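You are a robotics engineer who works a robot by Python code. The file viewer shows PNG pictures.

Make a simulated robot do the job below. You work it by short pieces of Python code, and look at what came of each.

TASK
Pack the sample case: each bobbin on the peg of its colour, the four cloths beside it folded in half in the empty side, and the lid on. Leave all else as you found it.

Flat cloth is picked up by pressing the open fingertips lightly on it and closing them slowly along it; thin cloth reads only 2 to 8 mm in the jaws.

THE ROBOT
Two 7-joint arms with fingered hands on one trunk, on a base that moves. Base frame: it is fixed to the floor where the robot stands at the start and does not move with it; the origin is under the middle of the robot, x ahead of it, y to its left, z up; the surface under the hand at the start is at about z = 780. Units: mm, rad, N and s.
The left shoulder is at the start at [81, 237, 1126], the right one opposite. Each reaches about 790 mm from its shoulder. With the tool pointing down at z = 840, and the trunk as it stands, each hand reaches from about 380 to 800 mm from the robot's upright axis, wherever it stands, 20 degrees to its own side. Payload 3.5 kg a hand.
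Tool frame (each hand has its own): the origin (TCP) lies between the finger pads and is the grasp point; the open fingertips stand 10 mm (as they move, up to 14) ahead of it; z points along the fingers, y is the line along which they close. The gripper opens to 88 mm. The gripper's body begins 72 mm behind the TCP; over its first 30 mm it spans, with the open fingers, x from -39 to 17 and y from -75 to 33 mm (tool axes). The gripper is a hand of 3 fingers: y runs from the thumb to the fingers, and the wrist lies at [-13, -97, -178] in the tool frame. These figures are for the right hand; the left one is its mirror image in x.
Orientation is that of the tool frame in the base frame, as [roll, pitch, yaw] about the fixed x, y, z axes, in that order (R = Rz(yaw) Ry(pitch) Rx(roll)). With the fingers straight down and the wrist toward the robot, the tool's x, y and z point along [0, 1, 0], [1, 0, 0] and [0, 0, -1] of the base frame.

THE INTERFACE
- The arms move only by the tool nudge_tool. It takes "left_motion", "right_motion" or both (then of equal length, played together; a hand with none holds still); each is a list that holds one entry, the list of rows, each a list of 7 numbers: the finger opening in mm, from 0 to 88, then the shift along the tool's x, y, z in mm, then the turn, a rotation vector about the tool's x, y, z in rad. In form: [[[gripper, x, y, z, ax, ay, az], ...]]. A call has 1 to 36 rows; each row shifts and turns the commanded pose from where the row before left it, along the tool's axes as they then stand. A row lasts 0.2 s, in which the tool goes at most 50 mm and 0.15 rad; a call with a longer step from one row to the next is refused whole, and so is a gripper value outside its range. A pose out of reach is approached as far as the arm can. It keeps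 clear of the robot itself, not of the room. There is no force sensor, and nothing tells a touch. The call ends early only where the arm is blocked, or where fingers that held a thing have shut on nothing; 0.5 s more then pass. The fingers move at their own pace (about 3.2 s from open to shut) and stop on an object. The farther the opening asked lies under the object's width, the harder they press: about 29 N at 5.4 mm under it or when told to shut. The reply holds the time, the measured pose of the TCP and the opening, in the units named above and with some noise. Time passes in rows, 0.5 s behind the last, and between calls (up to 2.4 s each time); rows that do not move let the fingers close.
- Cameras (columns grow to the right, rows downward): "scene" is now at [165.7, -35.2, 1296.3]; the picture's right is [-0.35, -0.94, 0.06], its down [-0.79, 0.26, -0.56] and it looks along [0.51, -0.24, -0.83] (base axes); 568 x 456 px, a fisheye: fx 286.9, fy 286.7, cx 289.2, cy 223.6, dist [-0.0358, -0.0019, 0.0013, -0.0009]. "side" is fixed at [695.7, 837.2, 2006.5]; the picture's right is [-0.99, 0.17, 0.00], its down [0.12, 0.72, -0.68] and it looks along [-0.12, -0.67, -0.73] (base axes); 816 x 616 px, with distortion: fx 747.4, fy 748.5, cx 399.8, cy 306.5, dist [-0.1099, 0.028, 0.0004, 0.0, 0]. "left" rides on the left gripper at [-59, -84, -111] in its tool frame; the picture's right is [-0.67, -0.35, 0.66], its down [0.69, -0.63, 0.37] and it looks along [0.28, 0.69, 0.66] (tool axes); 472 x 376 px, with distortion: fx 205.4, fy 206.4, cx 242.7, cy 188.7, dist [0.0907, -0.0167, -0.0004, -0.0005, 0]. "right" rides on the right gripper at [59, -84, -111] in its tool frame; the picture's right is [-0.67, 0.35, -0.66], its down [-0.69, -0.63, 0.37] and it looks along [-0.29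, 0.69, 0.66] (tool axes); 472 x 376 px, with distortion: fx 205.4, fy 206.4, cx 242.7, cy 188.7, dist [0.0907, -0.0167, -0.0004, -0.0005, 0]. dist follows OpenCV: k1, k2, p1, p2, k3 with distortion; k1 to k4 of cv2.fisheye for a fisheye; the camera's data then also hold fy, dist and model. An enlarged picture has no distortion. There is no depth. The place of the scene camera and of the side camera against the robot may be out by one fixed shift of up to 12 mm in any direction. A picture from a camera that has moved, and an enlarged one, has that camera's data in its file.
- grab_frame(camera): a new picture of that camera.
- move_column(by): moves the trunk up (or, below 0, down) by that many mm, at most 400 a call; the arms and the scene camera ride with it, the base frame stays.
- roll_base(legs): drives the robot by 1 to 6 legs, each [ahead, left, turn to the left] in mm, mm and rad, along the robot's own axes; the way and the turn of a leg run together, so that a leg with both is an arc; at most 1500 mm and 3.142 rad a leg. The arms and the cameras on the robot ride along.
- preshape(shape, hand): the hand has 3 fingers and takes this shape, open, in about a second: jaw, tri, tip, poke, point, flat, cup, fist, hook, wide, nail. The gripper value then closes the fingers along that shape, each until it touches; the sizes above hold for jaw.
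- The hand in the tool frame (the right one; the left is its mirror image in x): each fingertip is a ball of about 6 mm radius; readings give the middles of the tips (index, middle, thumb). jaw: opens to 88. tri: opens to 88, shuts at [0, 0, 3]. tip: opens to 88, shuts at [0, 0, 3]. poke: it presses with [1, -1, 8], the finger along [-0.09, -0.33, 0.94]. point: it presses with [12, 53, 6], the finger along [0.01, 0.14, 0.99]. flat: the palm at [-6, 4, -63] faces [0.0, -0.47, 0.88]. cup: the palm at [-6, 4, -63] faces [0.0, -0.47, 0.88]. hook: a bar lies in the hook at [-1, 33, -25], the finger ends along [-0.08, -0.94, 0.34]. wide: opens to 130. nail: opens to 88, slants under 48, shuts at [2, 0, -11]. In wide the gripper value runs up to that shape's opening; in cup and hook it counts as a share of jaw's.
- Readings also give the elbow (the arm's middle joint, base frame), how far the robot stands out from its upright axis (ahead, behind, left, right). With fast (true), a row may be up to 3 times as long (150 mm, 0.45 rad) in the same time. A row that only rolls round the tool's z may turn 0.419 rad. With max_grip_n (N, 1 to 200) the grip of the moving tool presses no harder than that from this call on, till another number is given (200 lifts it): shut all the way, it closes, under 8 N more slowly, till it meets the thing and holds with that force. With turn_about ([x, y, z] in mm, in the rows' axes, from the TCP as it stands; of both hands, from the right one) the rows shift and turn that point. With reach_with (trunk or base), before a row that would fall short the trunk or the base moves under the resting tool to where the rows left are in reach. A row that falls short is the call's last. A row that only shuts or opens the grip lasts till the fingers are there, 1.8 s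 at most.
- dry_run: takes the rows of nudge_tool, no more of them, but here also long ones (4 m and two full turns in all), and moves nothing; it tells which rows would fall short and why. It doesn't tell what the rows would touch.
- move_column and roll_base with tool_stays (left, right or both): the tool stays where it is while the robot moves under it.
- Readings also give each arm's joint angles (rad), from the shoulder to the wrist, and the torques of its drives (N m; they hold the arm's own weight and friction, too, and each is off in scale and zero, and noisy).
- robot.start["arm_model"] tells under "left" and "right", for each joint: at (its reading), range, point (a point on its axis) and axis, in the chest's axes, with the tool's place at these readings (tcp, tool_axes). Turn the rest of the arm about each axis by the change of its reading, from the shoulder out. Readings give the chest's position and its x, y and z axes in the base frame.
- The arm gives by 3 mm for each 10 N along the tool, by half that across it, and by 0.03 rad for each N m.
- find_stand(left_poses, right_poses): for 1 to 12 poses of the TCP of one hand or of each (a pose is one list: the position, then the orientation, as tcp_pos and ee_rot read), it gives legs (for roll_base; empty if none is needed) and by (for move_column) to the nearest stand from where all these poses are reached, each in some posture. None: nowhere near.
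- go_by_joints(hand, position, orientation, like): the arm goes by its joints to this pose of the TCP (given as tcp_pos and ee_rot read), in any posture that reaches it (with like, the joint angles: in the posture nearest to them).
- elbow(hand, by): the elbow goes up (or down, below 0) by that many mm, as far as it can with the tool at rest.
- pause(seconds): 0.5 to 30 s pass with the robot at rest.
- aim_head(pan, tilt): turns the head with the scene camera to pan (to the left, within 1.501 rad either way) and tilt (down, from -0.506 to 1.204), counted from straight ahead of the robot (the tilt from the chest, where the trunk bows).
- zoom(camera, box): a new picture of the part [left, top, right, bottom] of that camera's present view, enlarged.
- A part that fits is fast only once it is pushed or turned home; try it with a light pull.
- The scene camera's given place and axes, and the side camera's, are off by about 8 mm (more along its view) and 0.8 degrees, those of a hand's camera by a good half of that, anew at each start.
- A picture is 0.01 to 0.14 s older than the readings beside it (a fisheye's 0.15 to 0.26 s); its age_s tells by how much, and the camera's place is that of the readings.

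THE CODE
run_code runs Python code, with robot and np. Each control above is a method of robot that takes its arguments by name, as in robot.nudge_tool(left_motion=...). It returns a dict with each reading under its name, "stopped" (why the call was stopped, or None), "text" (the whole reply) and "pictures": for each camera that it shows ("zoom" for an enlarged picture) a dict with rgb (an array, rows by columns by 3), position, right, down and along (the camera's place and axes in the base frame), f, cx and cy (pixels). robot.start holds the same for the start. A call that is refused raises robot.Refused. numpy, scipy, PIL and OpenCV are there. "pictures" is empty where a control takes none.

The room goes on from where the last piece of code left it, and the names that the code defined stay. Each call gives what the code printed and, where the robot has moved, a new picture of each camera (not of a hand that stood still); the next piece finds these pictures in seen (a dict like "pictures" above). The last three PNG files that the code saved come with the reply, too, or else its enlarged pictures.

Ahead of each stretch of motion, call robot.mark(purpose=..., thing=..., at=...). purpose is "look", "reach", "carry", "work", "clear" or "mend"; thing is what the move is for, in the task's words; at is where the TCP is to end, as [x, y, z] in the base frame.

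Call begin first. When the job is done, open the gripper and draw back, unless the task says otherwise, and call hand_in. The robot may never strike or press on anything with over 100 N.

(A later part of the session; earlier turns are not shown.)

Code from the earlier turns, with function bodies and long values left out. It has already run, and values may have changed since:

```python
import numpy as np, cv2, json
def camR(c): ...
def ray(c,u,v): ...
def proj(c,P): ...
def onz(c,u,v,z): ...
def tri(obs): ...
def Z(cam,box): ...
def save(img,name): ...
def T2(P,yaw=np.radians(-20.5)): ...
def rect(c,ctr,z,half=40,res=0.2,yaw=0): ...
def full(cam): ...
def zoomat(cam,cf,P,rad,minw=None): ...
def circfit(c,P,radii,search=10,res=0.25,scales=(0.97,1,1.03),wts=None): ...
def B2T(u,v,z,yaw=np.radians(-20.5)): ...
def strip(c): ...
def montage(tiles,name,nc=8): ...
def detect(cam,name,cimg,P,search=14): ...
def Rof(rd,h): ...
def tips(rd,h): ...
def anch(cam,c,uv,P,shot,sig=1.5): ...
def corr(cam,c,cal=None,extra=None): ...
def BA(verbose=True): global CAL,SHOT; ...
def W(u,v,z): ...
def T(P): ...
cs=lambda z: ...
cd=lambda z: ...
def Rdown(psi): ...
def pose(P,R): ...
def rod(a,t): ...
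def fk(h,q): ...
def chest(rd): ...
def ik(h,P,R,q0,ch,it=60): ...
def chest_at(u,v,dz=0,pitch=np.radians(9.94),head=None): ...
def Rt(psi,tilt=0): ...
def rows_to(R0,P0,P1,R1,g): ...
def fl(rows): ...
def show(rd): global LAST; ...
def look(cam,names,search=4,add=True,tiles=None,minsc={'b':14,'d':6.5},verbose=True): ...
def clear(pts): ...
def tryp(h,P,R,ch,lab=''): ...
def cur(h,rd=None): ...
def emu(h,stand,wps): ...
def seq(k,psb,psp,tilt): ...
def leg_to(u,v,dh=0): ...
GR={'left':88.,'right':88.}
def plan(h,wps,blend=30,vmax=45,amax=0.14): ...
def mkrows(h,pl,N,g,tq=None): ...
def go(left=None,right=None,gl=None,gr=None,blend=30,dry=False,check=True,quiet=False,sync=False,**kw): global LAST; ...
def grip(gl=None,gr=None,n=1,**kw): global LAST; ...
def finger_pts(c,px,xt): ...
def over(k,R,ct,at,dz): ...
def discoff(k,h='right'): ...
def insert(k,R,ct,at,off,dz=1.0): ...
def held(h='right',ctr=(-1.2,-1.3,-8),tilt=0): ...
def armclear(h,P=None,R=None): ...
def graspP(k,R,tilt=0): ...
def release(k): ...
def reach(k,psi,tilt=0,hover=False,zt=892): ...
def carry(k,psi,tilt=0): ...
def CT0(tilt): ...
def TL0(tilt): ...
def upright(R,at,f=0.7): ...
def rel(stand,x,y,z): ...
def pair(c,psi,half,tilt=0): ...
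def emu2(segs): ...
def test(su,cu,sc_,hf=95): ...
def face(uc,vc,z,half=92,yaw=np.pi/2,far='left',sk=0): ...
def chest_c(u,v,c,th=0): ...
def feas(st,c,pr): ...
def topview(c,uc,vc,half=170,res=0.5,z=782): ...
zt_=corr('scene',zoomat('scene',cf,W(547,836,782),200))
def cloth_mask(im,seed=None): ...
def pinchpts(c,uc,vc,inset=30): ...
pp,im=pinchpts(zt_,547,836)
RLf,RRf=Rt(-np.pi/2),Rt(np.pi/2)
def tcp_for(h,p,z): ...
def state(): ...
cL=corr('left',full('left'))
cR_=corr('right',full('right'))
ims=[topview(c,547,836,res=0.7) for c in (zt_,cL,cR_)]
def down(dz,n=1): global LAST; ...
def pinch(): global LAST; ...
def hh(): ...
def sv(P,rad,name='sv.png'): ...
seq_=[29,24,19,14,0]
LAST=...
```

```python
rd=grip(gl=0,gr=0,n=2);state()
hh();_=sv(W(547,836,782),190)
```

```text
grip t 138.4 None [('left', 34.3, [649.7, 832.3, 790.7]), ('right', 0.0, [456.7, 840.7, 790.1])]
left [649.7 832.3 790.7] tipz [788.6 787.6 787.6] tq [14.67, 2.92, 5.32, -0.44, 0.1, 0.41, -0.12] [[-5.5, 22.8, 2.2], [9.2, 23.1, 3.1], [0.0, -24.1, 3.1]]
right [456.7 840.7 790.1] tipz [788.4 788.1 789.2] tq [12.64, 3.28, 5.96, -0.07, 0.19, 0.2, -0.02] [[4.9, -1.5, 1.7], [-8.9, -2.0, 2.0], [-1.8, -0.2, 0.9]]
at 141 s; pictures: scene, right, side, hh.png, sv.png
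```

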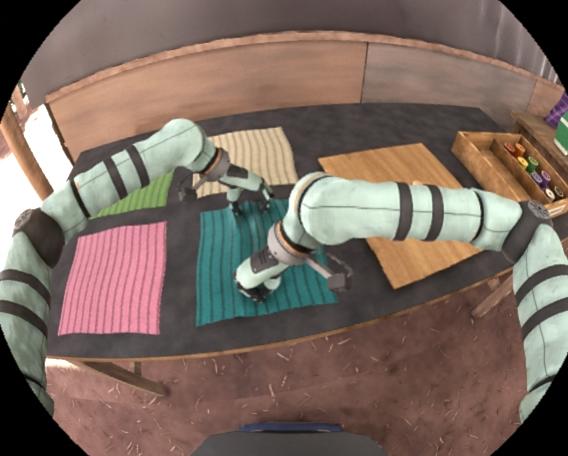

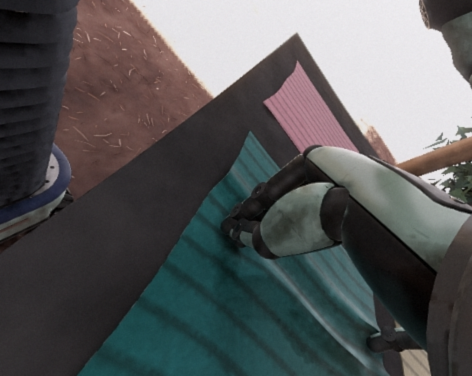

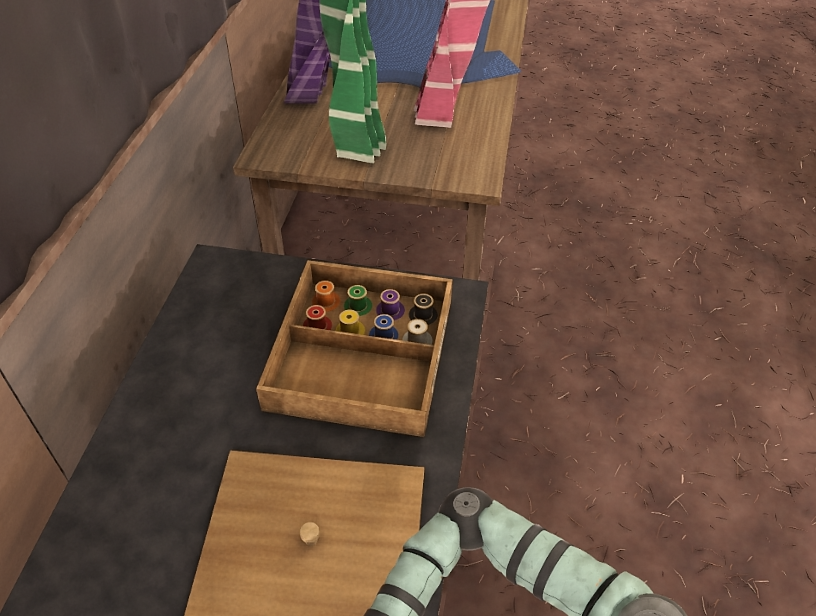

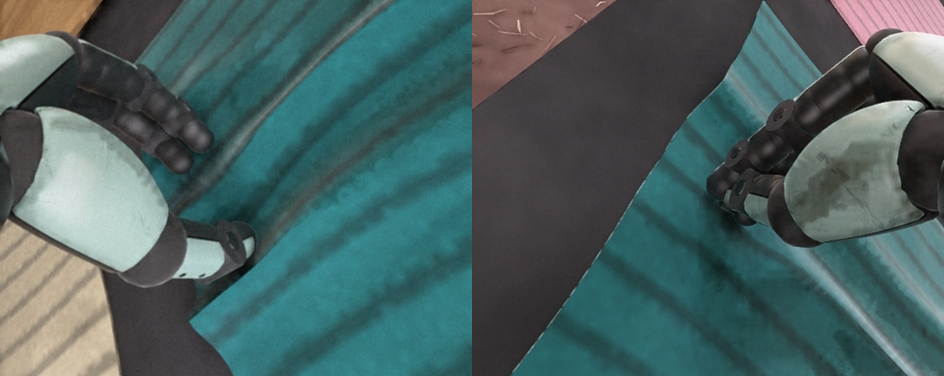

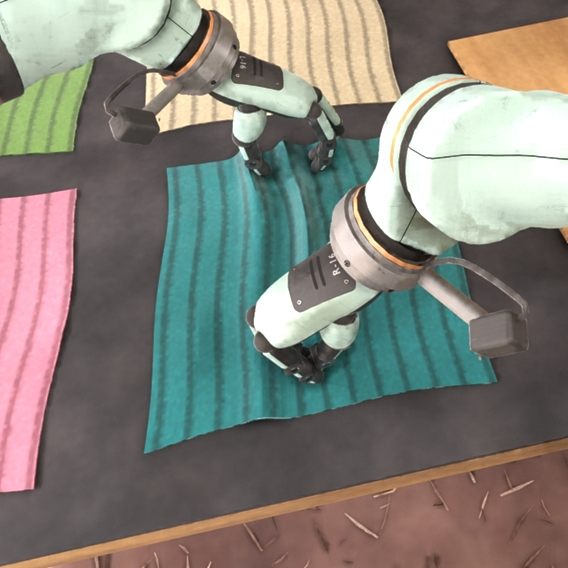

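```python
robot.mark(purpose='mend',thing='teal cloth',at=list(tcp_for('right',pp[1],790)))
LAST=robot.nudge_tool(right_motion=fl([[10,0,0,-5,0,0,0],[44,0,0,0,0,0,0],[44,0,0,3,0,0,0],[44,0,0,2.6,0,0,0]]),max_grip_n=200);GR['right']=44
print(LAST['clock'],LAST['stopped'],LAST['right_grip_width']);state()
hh();_=sv(W(547,836,782),190)
```

```text
144.3 None 42.7
left [649.6 832.2 790.6] tipz [788.5 787.5 787.5] tq [14.94, 2.79, 5.08, -0.78, 0.17, 0.21, -0.09] [[-5.5, 22.8, 2.2], [9.2, 23.1, 3.1], [0.0, -24.1, 3.1]]
right [456.9 841.1 790.2] tipz [786.9 787.1 787.7] tq [11.58, 3.38, 4.99, 0.0, 0.09, 0.0, -0.03] [[4.6, 27.7, 3.3], [-8.6, 27.1, 3.1], [-0.7, -29.1, 2.5]]
at 144 s; pictures: scene, right, side, hh.png, sv.png
```

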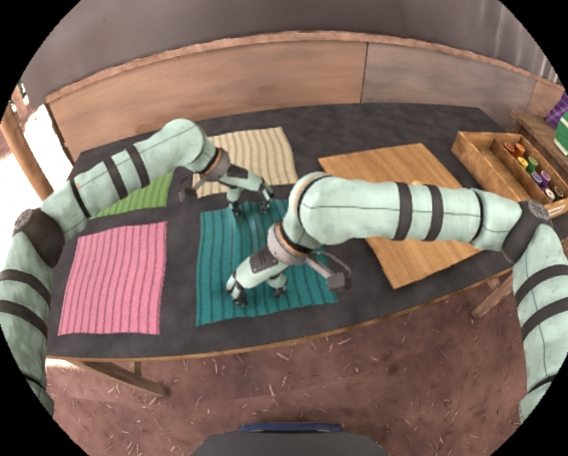

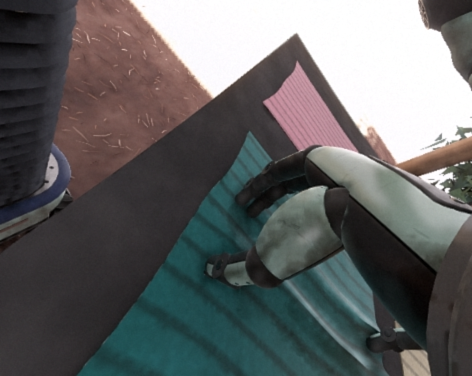

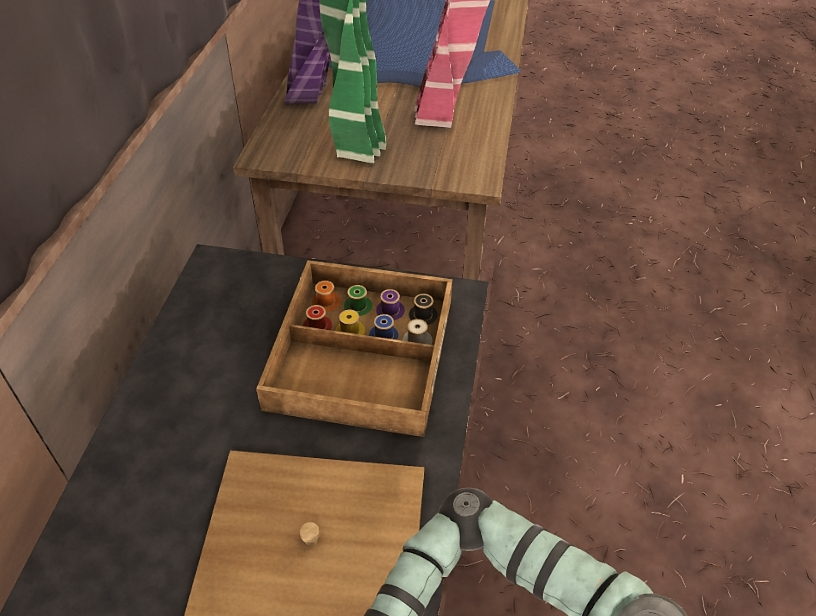

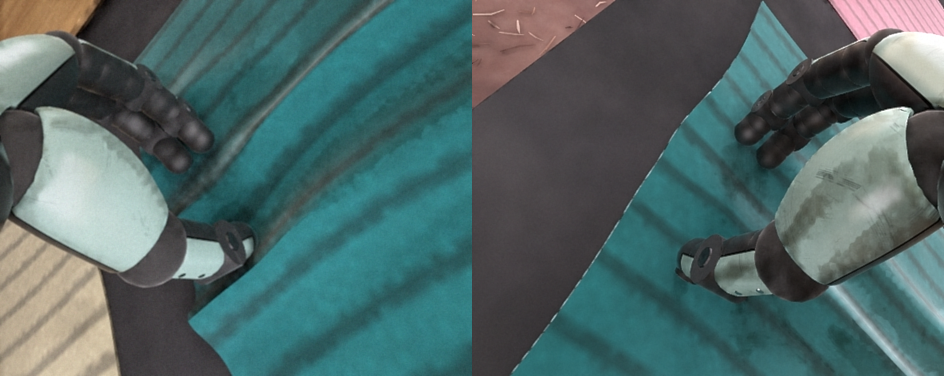

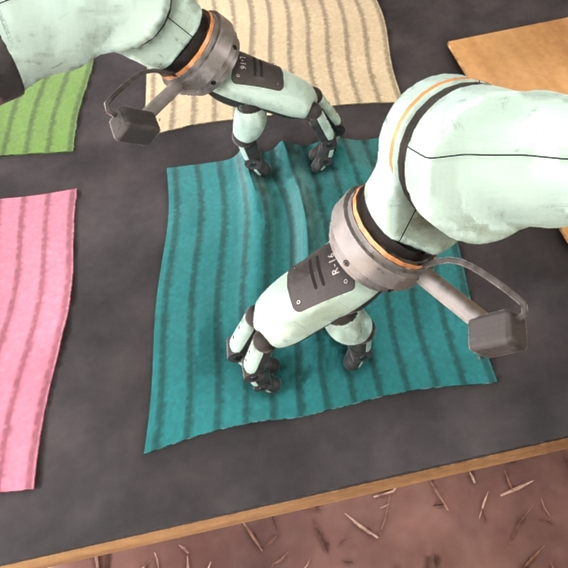

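```python
robot.mark(purpose='work',thing='teal cloth',at=list(tcp_for('left',pp[0],789)))
LAST=robot.nudge_tool(left_motion=fl([[0,0,0,0.22,0,0,0]]*9),right_motion=fl([[0,0,0,0.3,0,0,0]]*9),max_grip_n=200);GR['left']=GR['right']=0
print(LAST['clock'],LAST['stopped'],LAST['left_grip_width'],LAST['right_grip_width']);state()
hh();_=sv(W(547,836,782),190)
```

```text
148.2 None 34.3 0.0
left [649.5 832.3 790.7] tipz [788.6 787.7 788.3] tq [13.23, 2.72, 4.19, -1.12, -0.15, 0.12, -0.07] [[-5.5, 22.8, 2.2], [9.2, 23.1, 3.1], [0.1, -23.9, 2.3]]
right [457.4 841.  789.9] tipz [787.5 786.7 788.8] tq [8.81, 2.92, 2.31, -0.14, 0.09, -0.91, -0.05] [[6.1, 6.4, 2.4], [-8.7, 1.6, 3.2], [1.2, -2.0, 1.1]]
at 148 s; pictures: scene, right, side, hh.png, sv.png
```

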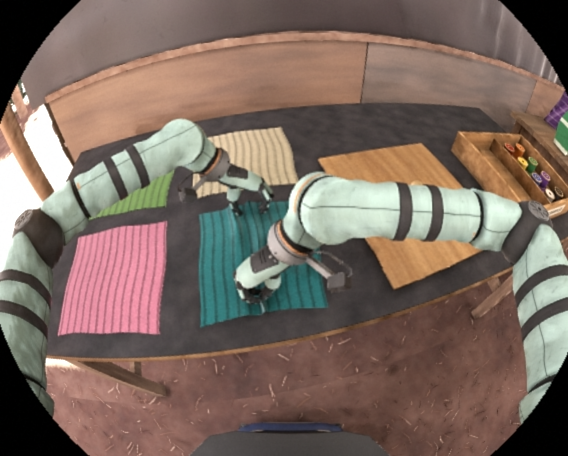

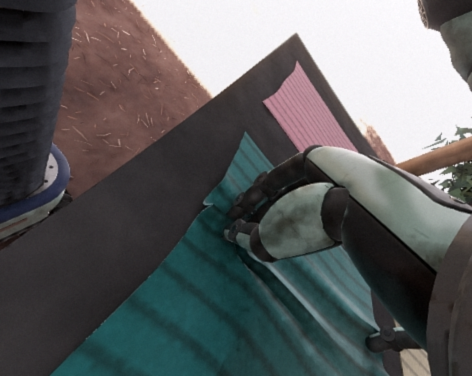

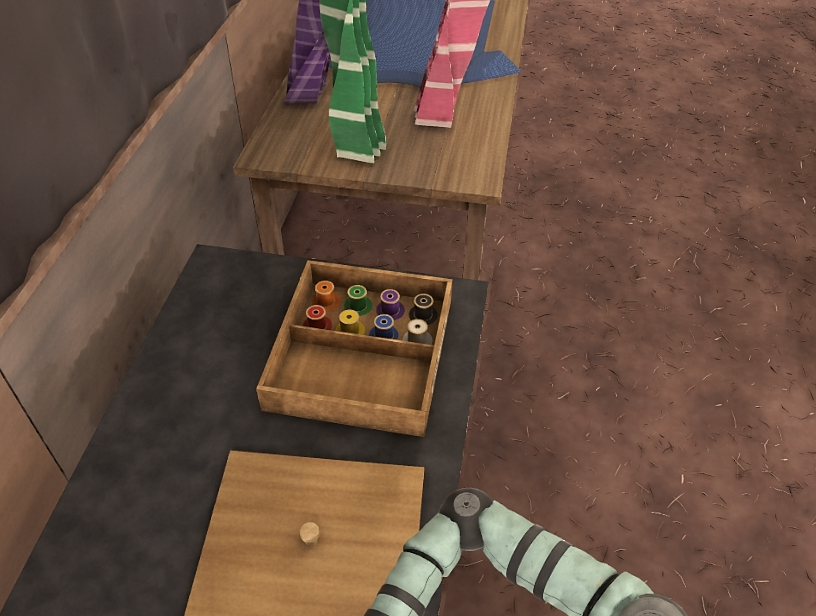

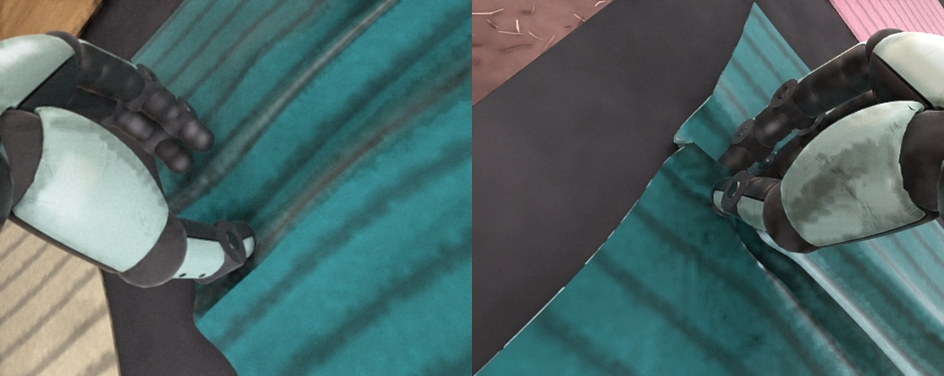

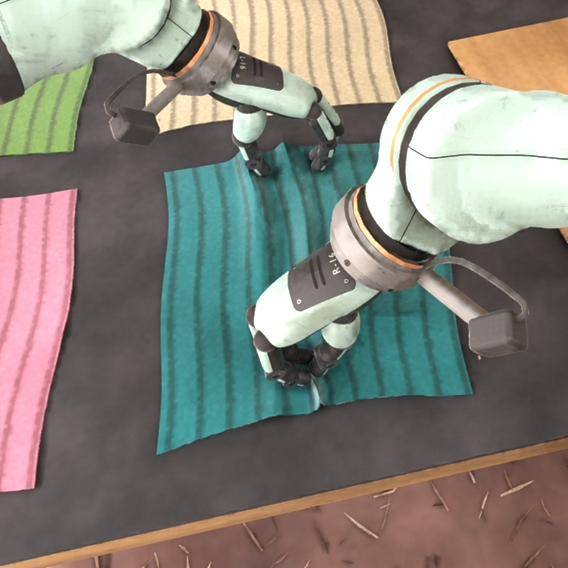

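```python
robot.mark(purpose='mend',thing='teal cloth',at=list(tcp_for('left',pp[0],790)))
P0=cur('left')[0]
LAST=robot.nudge_tool(left_motion=fl([[0,0,0,-4,0,0,0],[44,0,0,-3,0,0,0],[44,0,0,0,0,0,0]]));GR['left']=44
print(LAST['clock'],LAST['stopped'],LAST['left_grip_width']);state()
z_=sv(W(547,836,782),190);save(topview(z_,547,836),'t.png');hh()
```

```text
149.9 None 44.1
left [649.4 831.9 796.1] tipz [793.  792.8 794.2] tq [14.81, 2.4, 5.46, -1.04, 0.07, 0.43, -0.07] [[-4.9, 27.7, 3.2], [8.3, 28.9, 3.3], [-0.4, -28.8, 1.9]]
right [457.4 841.1 789.9] tipz [787.5 787.7 788.8] tq [9.53, 3.32, 2.65, -0.13, 0.01, -0.85, -0.06] [[6.1, 6.4, 2.4], [-8.1, 1.6, 2.2], [1.2, -2.0, 1.1]]
at 150 s; pictures: scene, left, side, sv.png, t.png, hh.png
```

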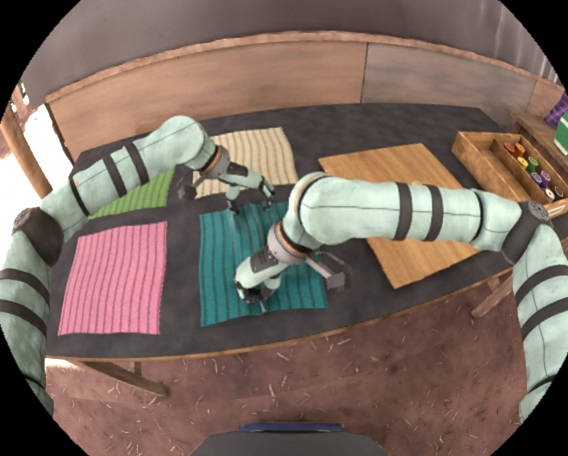

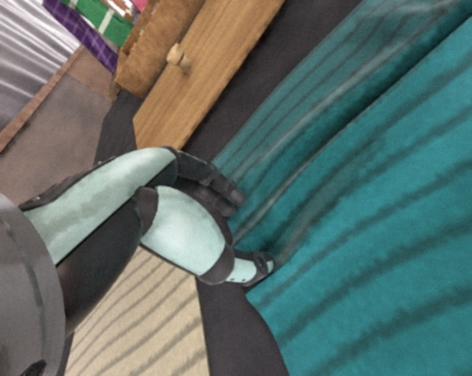

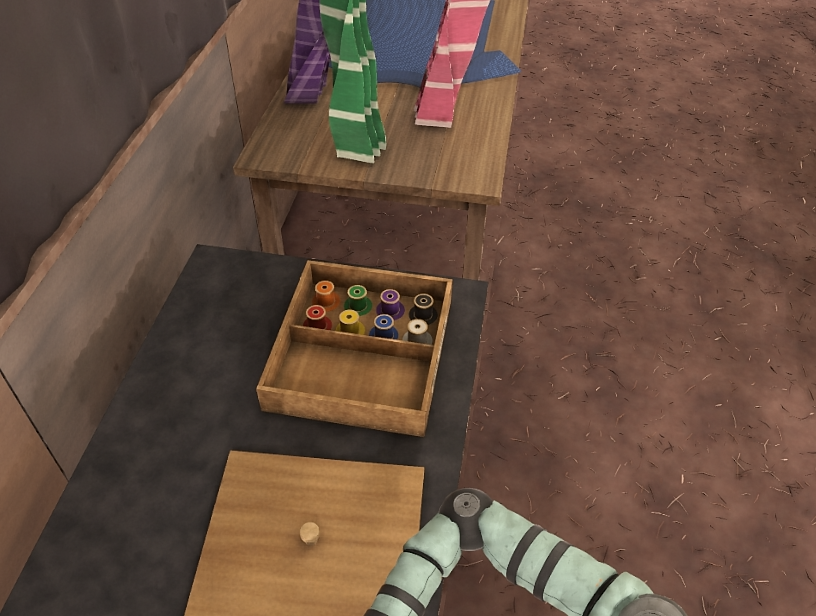

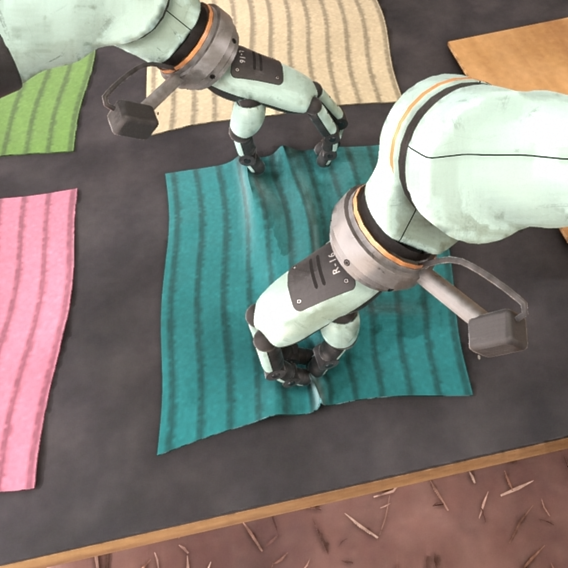

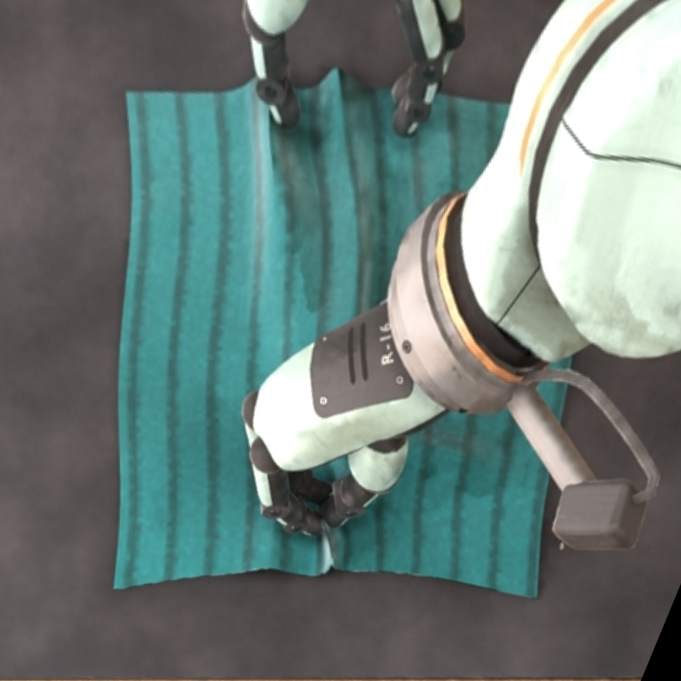

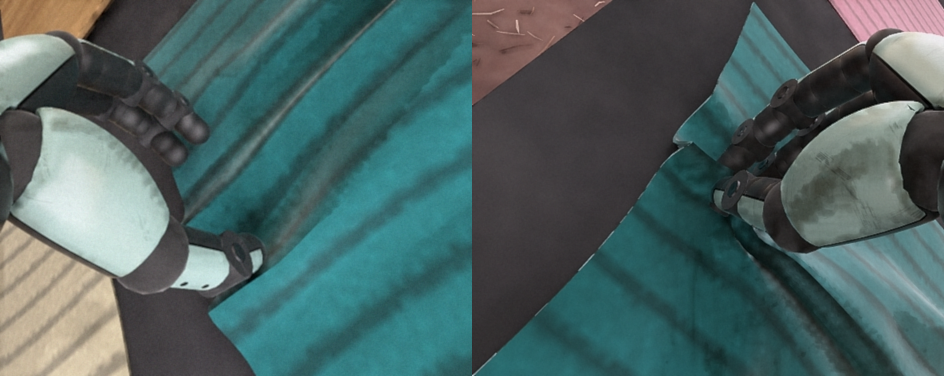

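```python
P,R=cur('left');d=R.T@(W(642,834.5,790.8)-P)
rows=[[44,d[0],d[1],d[2]*0.5,0,0,0],[44,0,0,d[2]*0.5,0,0,0]]+[[0,0,0,0.3,0,0,0]]*10
robot.mark(purpose='work',thing='teal cloth',at=list(W(642,834.5,790)))
LAST=robot.nudge_tool(left_motion=fl(rows),max_grip_n=200);GR['left']=0
print(LAST['clock'],LAST['stopped'],LAST['left_grip_width'],LAST['right_grip_width']);state()
z_=sv(W(547,836,782),190);save(topview(z_,547,836),'t.png');hh()
```

```text
154.7 None 0.0 0.0
left [641.7 833.5 791.2] tipz [787.4 787.  788.1] tq [10.95, 2.59, 2.39, -1.12, -0.32, -0.3, -0.09] [[-4.8, 3.0, 3.8], [8.9, 0.7, 4.2], [0.1, -7.4, 3.1]]
right [457.3 841.1 789.9] tipz [788.8 787.7 788.8] tq [9.55, 3.01, 2.56, 0.27, 0.19, -0.84, -0.04] [[6.2, 6.9, 1.1], [-8.1, 1.6, 2.2], [1.2, -2.0, 1.1]]
at 155 s; pictures: scene, left, side, sv.png, t.png, hh.png
```

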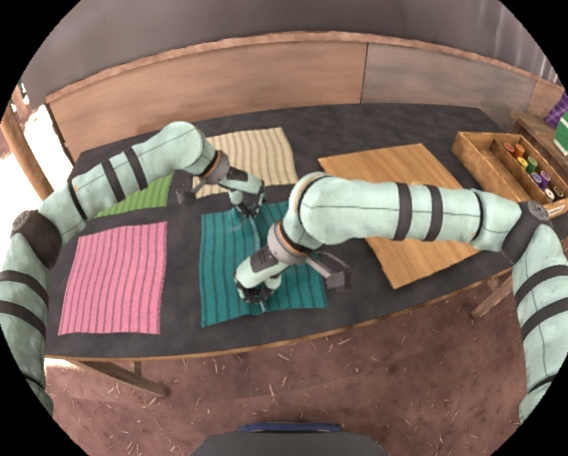

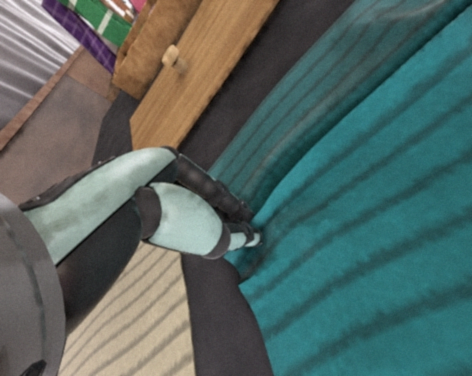

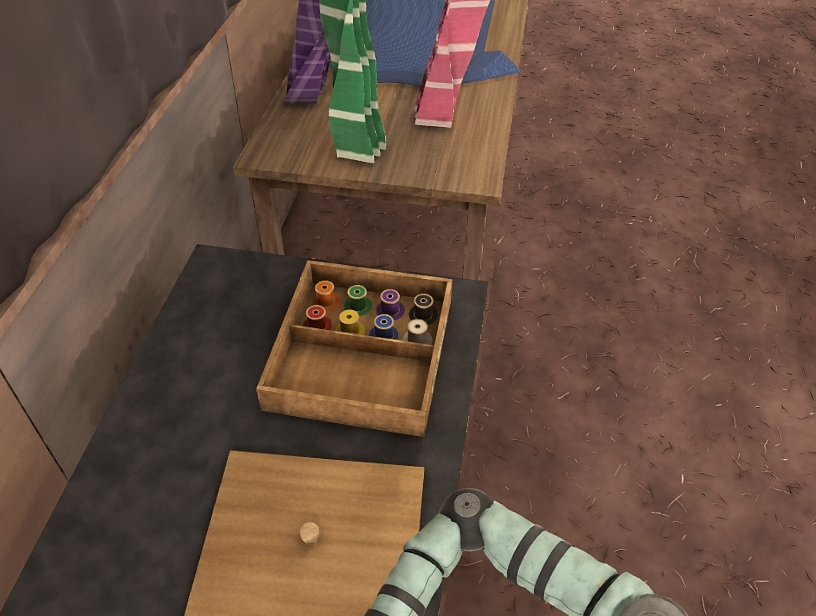

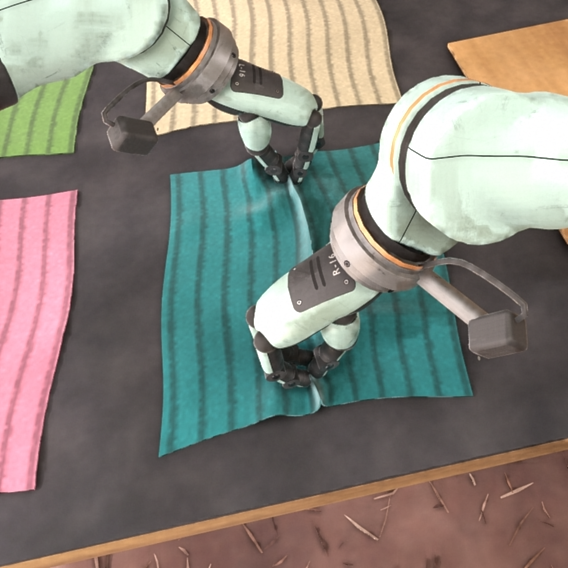

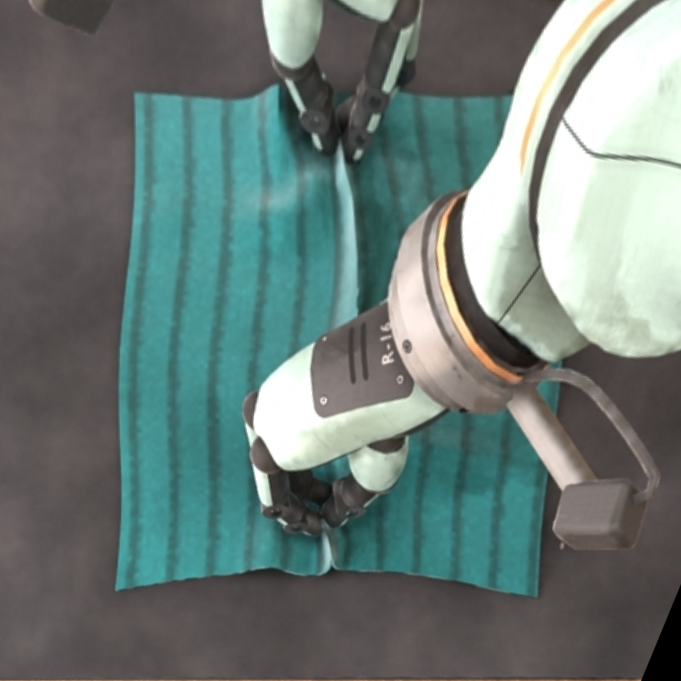

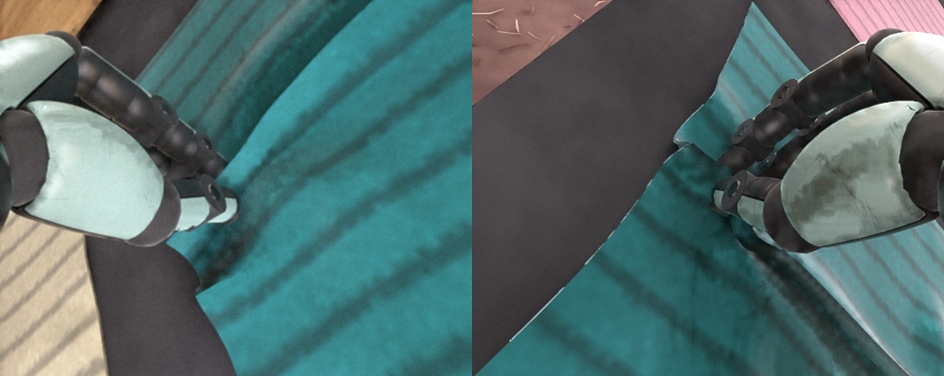

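```python
PL,RL=cur('left');PR,RR_=cur('right')
robot.mark(purpose='carry',thing='teal cloth',at=list(PL+[0,0,160]))
go(left=[(PL+[0,0,25],RLf,9),(PL+[0,0,160],RLf,25)],right=[(PR+[0,0,25],RRf,9),(PR+[0,0,160],RRf,25)],sync=True)
state();z_=sv(W(547,836,890),150)
save(np.hstack([full('left')['rgb'],full('right')['rgb']]),'hh.png')
```

```text
t 157.3 stopped: None
  left T [641.9 833.3 947.9] g 0.0 elbow [ 479. 1156. 1074.] q [1.87, 0.94, -1.16, 1.32, 2.42, -1.43, -0.17]
  right T [457.3 841.1 946.7] g 0.0 elbow [ 349.  487. 1082.] q [1.92, 0.82, -1.14, 1.84, 2.35, -1.3, 0.0]
  base [ 18.5 892.7] -0.212 trunk [-110.0, 345.0]
   ["left joints allow a turn about the tool's z of: [0.873, -2.793]", "right joints allow a turn about the tool's z of: [2.618, -0.698]"]
  err left [ 0.3 -0.2 -3.3] [-0.  4.  2.] rows 10
  err right [ 0.   0.  -3.2] [-3.  1.  2.] rows 10
left [641.9 833.3 947.9] tipz [944.1 943.7 944.8] tq [15.09, 3.37, 5.88, -1.57, 0.08, 0.49, -0.08] [[-4.8, 3.0, 3.8], [8.9, 0.7, 4.2], [0.1, -7.4, 3.1]]
right [457.3 841.1 946.7] tipz [945.6 944.5 945.6] tq [12.39, 3.36, 5.94, -1.18, 0.2, 0.26, -0.01] [[6.2, 6.9, 1.1], [-8.1, 1.6, 2.2], [1.2, -2.0, 1.1]]
at 159 s; pictures: scene, right, left, side, sv.png, hh.png
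```

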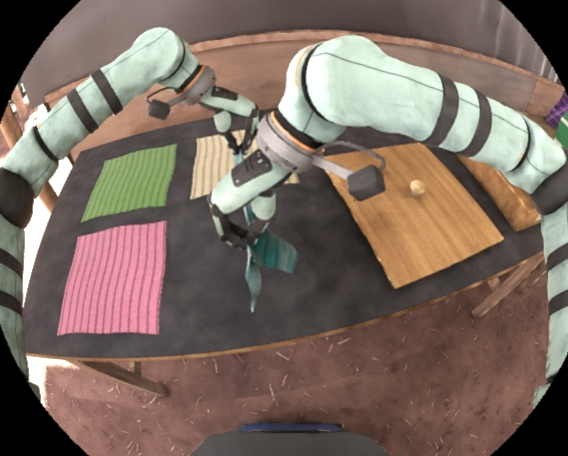

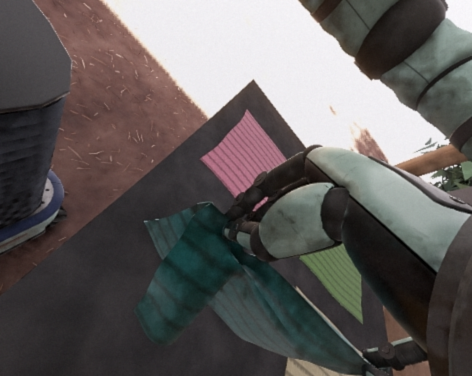

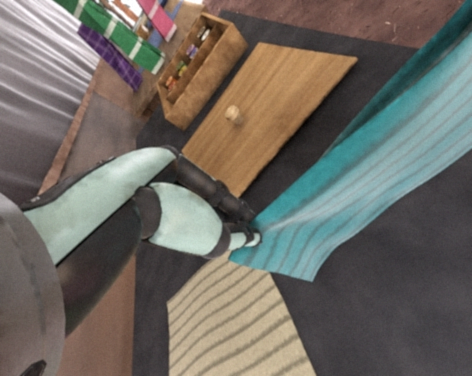

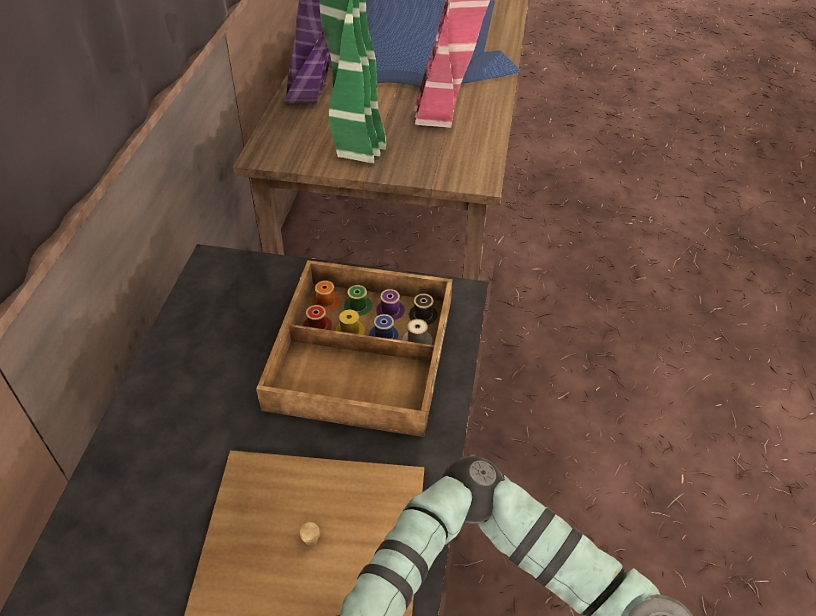

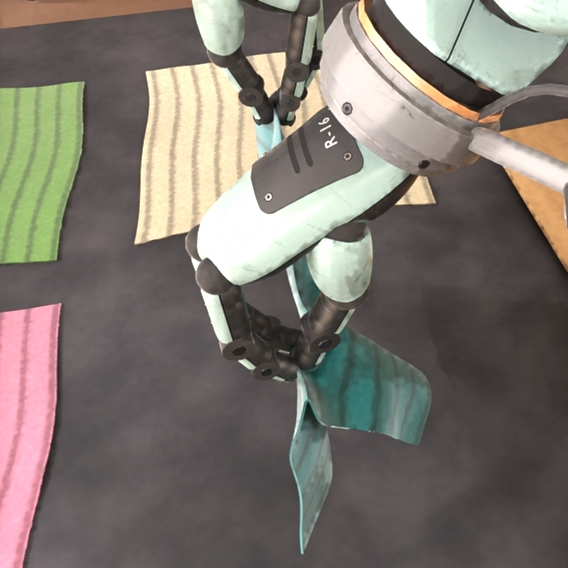

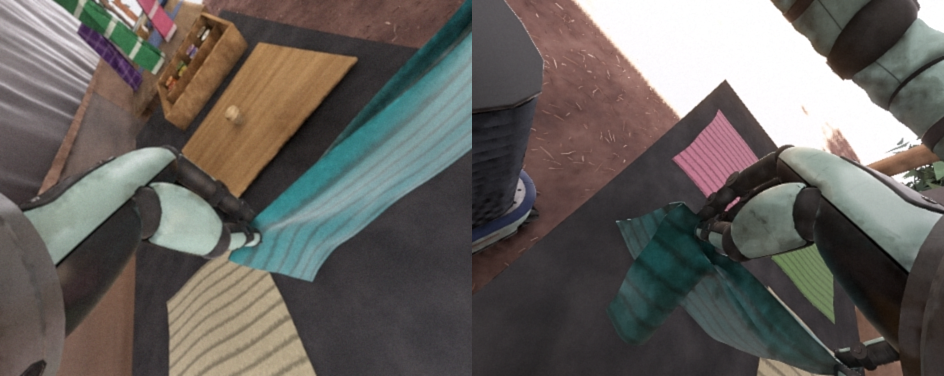

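```python
a=corr('right',Z('right',[100,170,380,376]));b_=corr('left',Z('left',[200,60,472,300]))
fr=corr('right',full('right'))
print(T(tri([(z_,302,553),(fr,144,221)])[0]),tri([(z_,302,553),(fr,144,221)])[1])
for p,q in [((420,443),(133,314)),((420,443),(163,345)),((430,385),(163,345)),((308,402),(212,203))]:
    P,e=tri([(z_,*p),(fr,*q)]);print(T(P),e)
save(np.hstack([cv2.resize(a['rgb'],None,fx=1.6,fy=1.6),cv2.resize(b_['rgb'],None,fx=1.6,fy=1.6)]),'hh.png')
```

```text
[416.9 858.4 825.5] [2.3, 2.3]
[459.4 786.  843.5] [1.0, 1.0]
[518.  780.7 765. ] [13.1, 13.1]
[485.9 776.2 862.3] [1.3, 1.3]
[431.1 842.1 947.5] [0.1, 0.1]
at 159 s; pictures: hh.png
```

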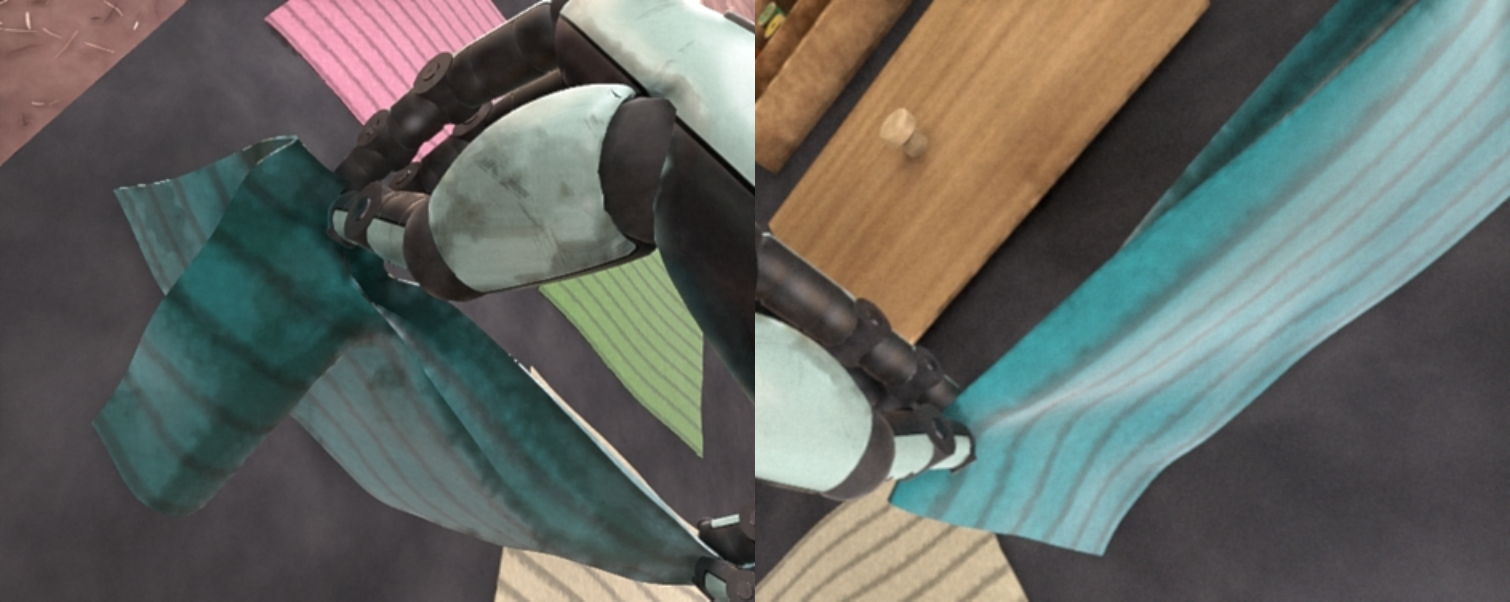

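```python
robot.mark(purpose='carry',thing='teal cloth',at=list(W(647,915,975)))
go(left=[(W(647,915,975),RLf,22)],right=[(W(452,915,975),RRf,22)],sync=True)
state();z_=sv(W(547,915,915),150)
a=corr('right',Z('right',[100,170,380,376]));b_=corr('left',Z('left',[200,60,472,300]))
save(np.hstack([cv2.resize(a['rgb'],None,fx=1.3,fy=1.3),cv2.resize(b_['rgb'],None,fx=1.3,fy=1.3)]),'hh.png')
```

```text
t 160.1 stopped: None
  left T [645.9 915.5 974.6] g 0.0 elbow [ 458. 1210. 1083.] q [1.83, 1.13, -1.1, 1.38, 2.55, -1.56, -0.23]
  right T [453.4 915.2 975.1] g 0.0 elbow [ 370.  550. 1109.] q [2.06, 0.63, -1.17, 1.7, 2.34, -1.28, 0.09]
  base [ 18.6 892.6] -0.212 trunk [-110.0, 345.0]
   ["left joints allow a turn about the tool's z of: [0.524, -2.967]", "right joints allow a turn about the tool's z of: [1.92, -0.873]"]
  err left [-1.1  0.5 -0.4] [-2. -5. -8.] rows 5
  err right [1.4 0.2 0.1] [ 0. -0.  3.] rows 5
left [645.9 915.5 974.6] tipz [970.8 970.4 971.5] tq [13.82, 3.94, 5.57, -4.44, -0.68, 0.43, -0.27] [[-4.8, 3.0, 3.8], [8.9, 0.7, 4.2], [0.1, -7.4, 3.1]]
right [453.4 915.2 975.1] tipz [974.  972.9 974. ] tq [12.88, 2.49, 6.32, 0.24, 1.22, 0.42, 0.22] [[6.2, 6.9, 1.1], [-8.1, 1.6, 2.2], [1.2, -2.0, 1.1]]
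at 161 s; pictures: scene, right, left, side, sv.png, hh.png
```

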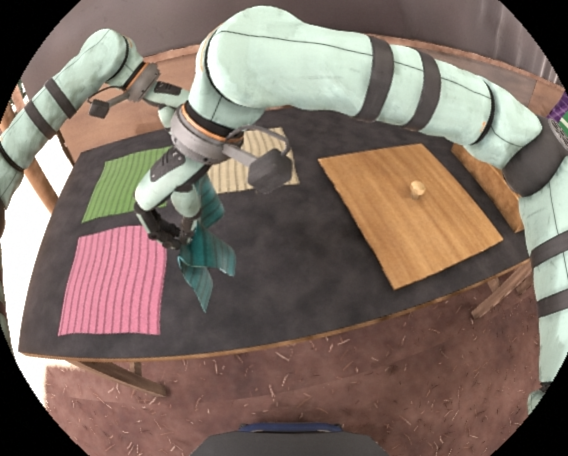

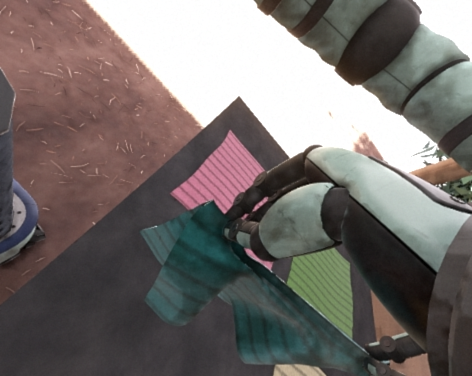

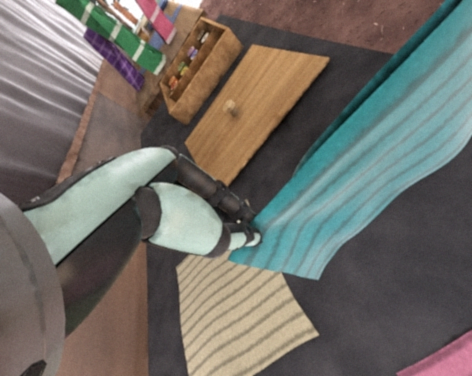

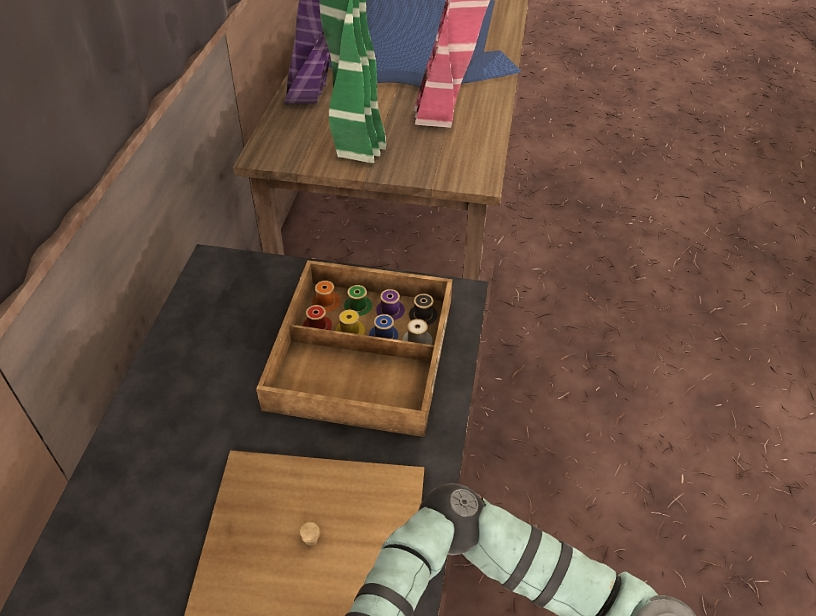

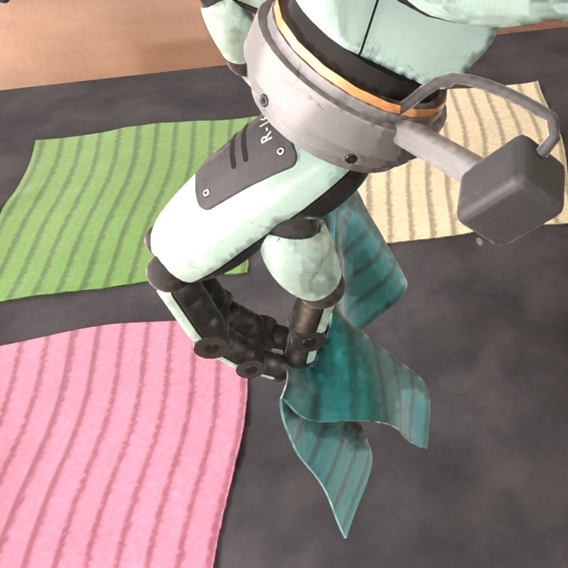

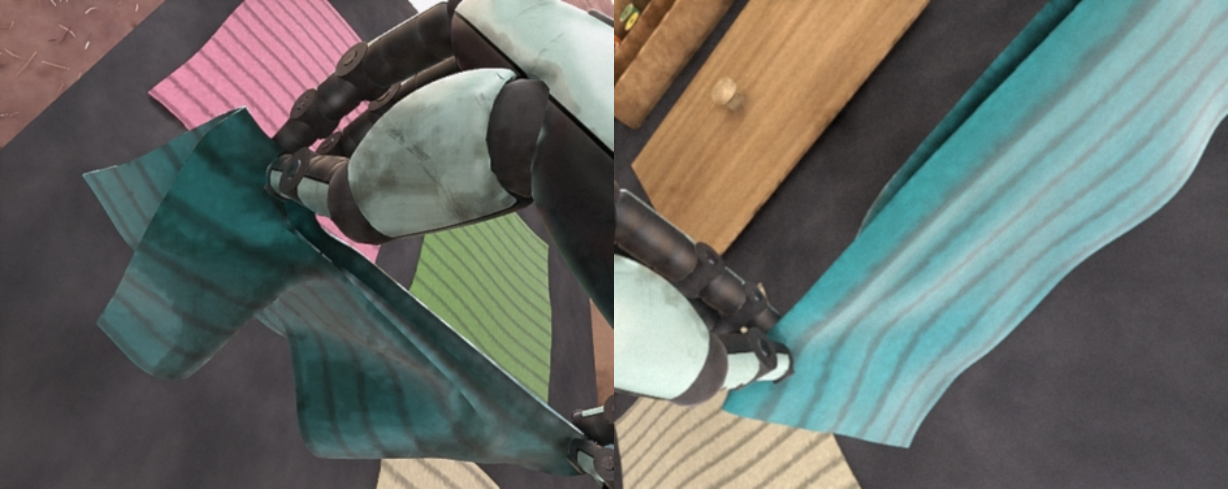

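```python
robot.mark(purpose='carry',thing='teal cloth',at=list(W(720,275,975)))
r=robot.roll_base(legs=[leg_to(91,255,-0.212)]);show(r);state()
z_=sv(W(623,200,880),190)
K1=zoomat('side',corr('side',full('side')),W(625,180,860),210);save(K1['rgb'],'k1.png')
```

```text
t 165.2 stopped: None
  left T [712.6 267.9 975.1] g 0.0 elbow [ 524.  564. 1083.] q [1.83, 1.13, -1.1, 1.38, 2.55, -1.56, -0.23]
  right T [519.9 267.3 974.9] g 0.0 elbow [ 436.  -98. 1109.] q [2.06, 0.63, -1.17, 1.7, 2.34, -1.27, 0.09]
  base [ 79.6 241.1] -0.206 trunk [-110.0, 344.0]
left [712.6 267.9 975.1] tipz [971.3 970.9 972. ] tq [13.62, 4.42, 5.55, -3.81, -0.78, 0.44, -0.29] [[-4.8, 3.0, 3.8], [8.9, 0.7, 4.2], [0.1, -7.4, 3.1]]
right [519.9 267.3 974.9] tipz [973.8 972.7 973.8] tq [13.03, 2.03, 6.11, 0.1, 1.29, 0.41, 0.24] [[6.2, 6.9, 1.1], [-8.1, 1.6, 2.2], [1.2, -2.0, 1.1]]
at 167 s; pictures: scene, right, left, side, sv.png, k1.png
```

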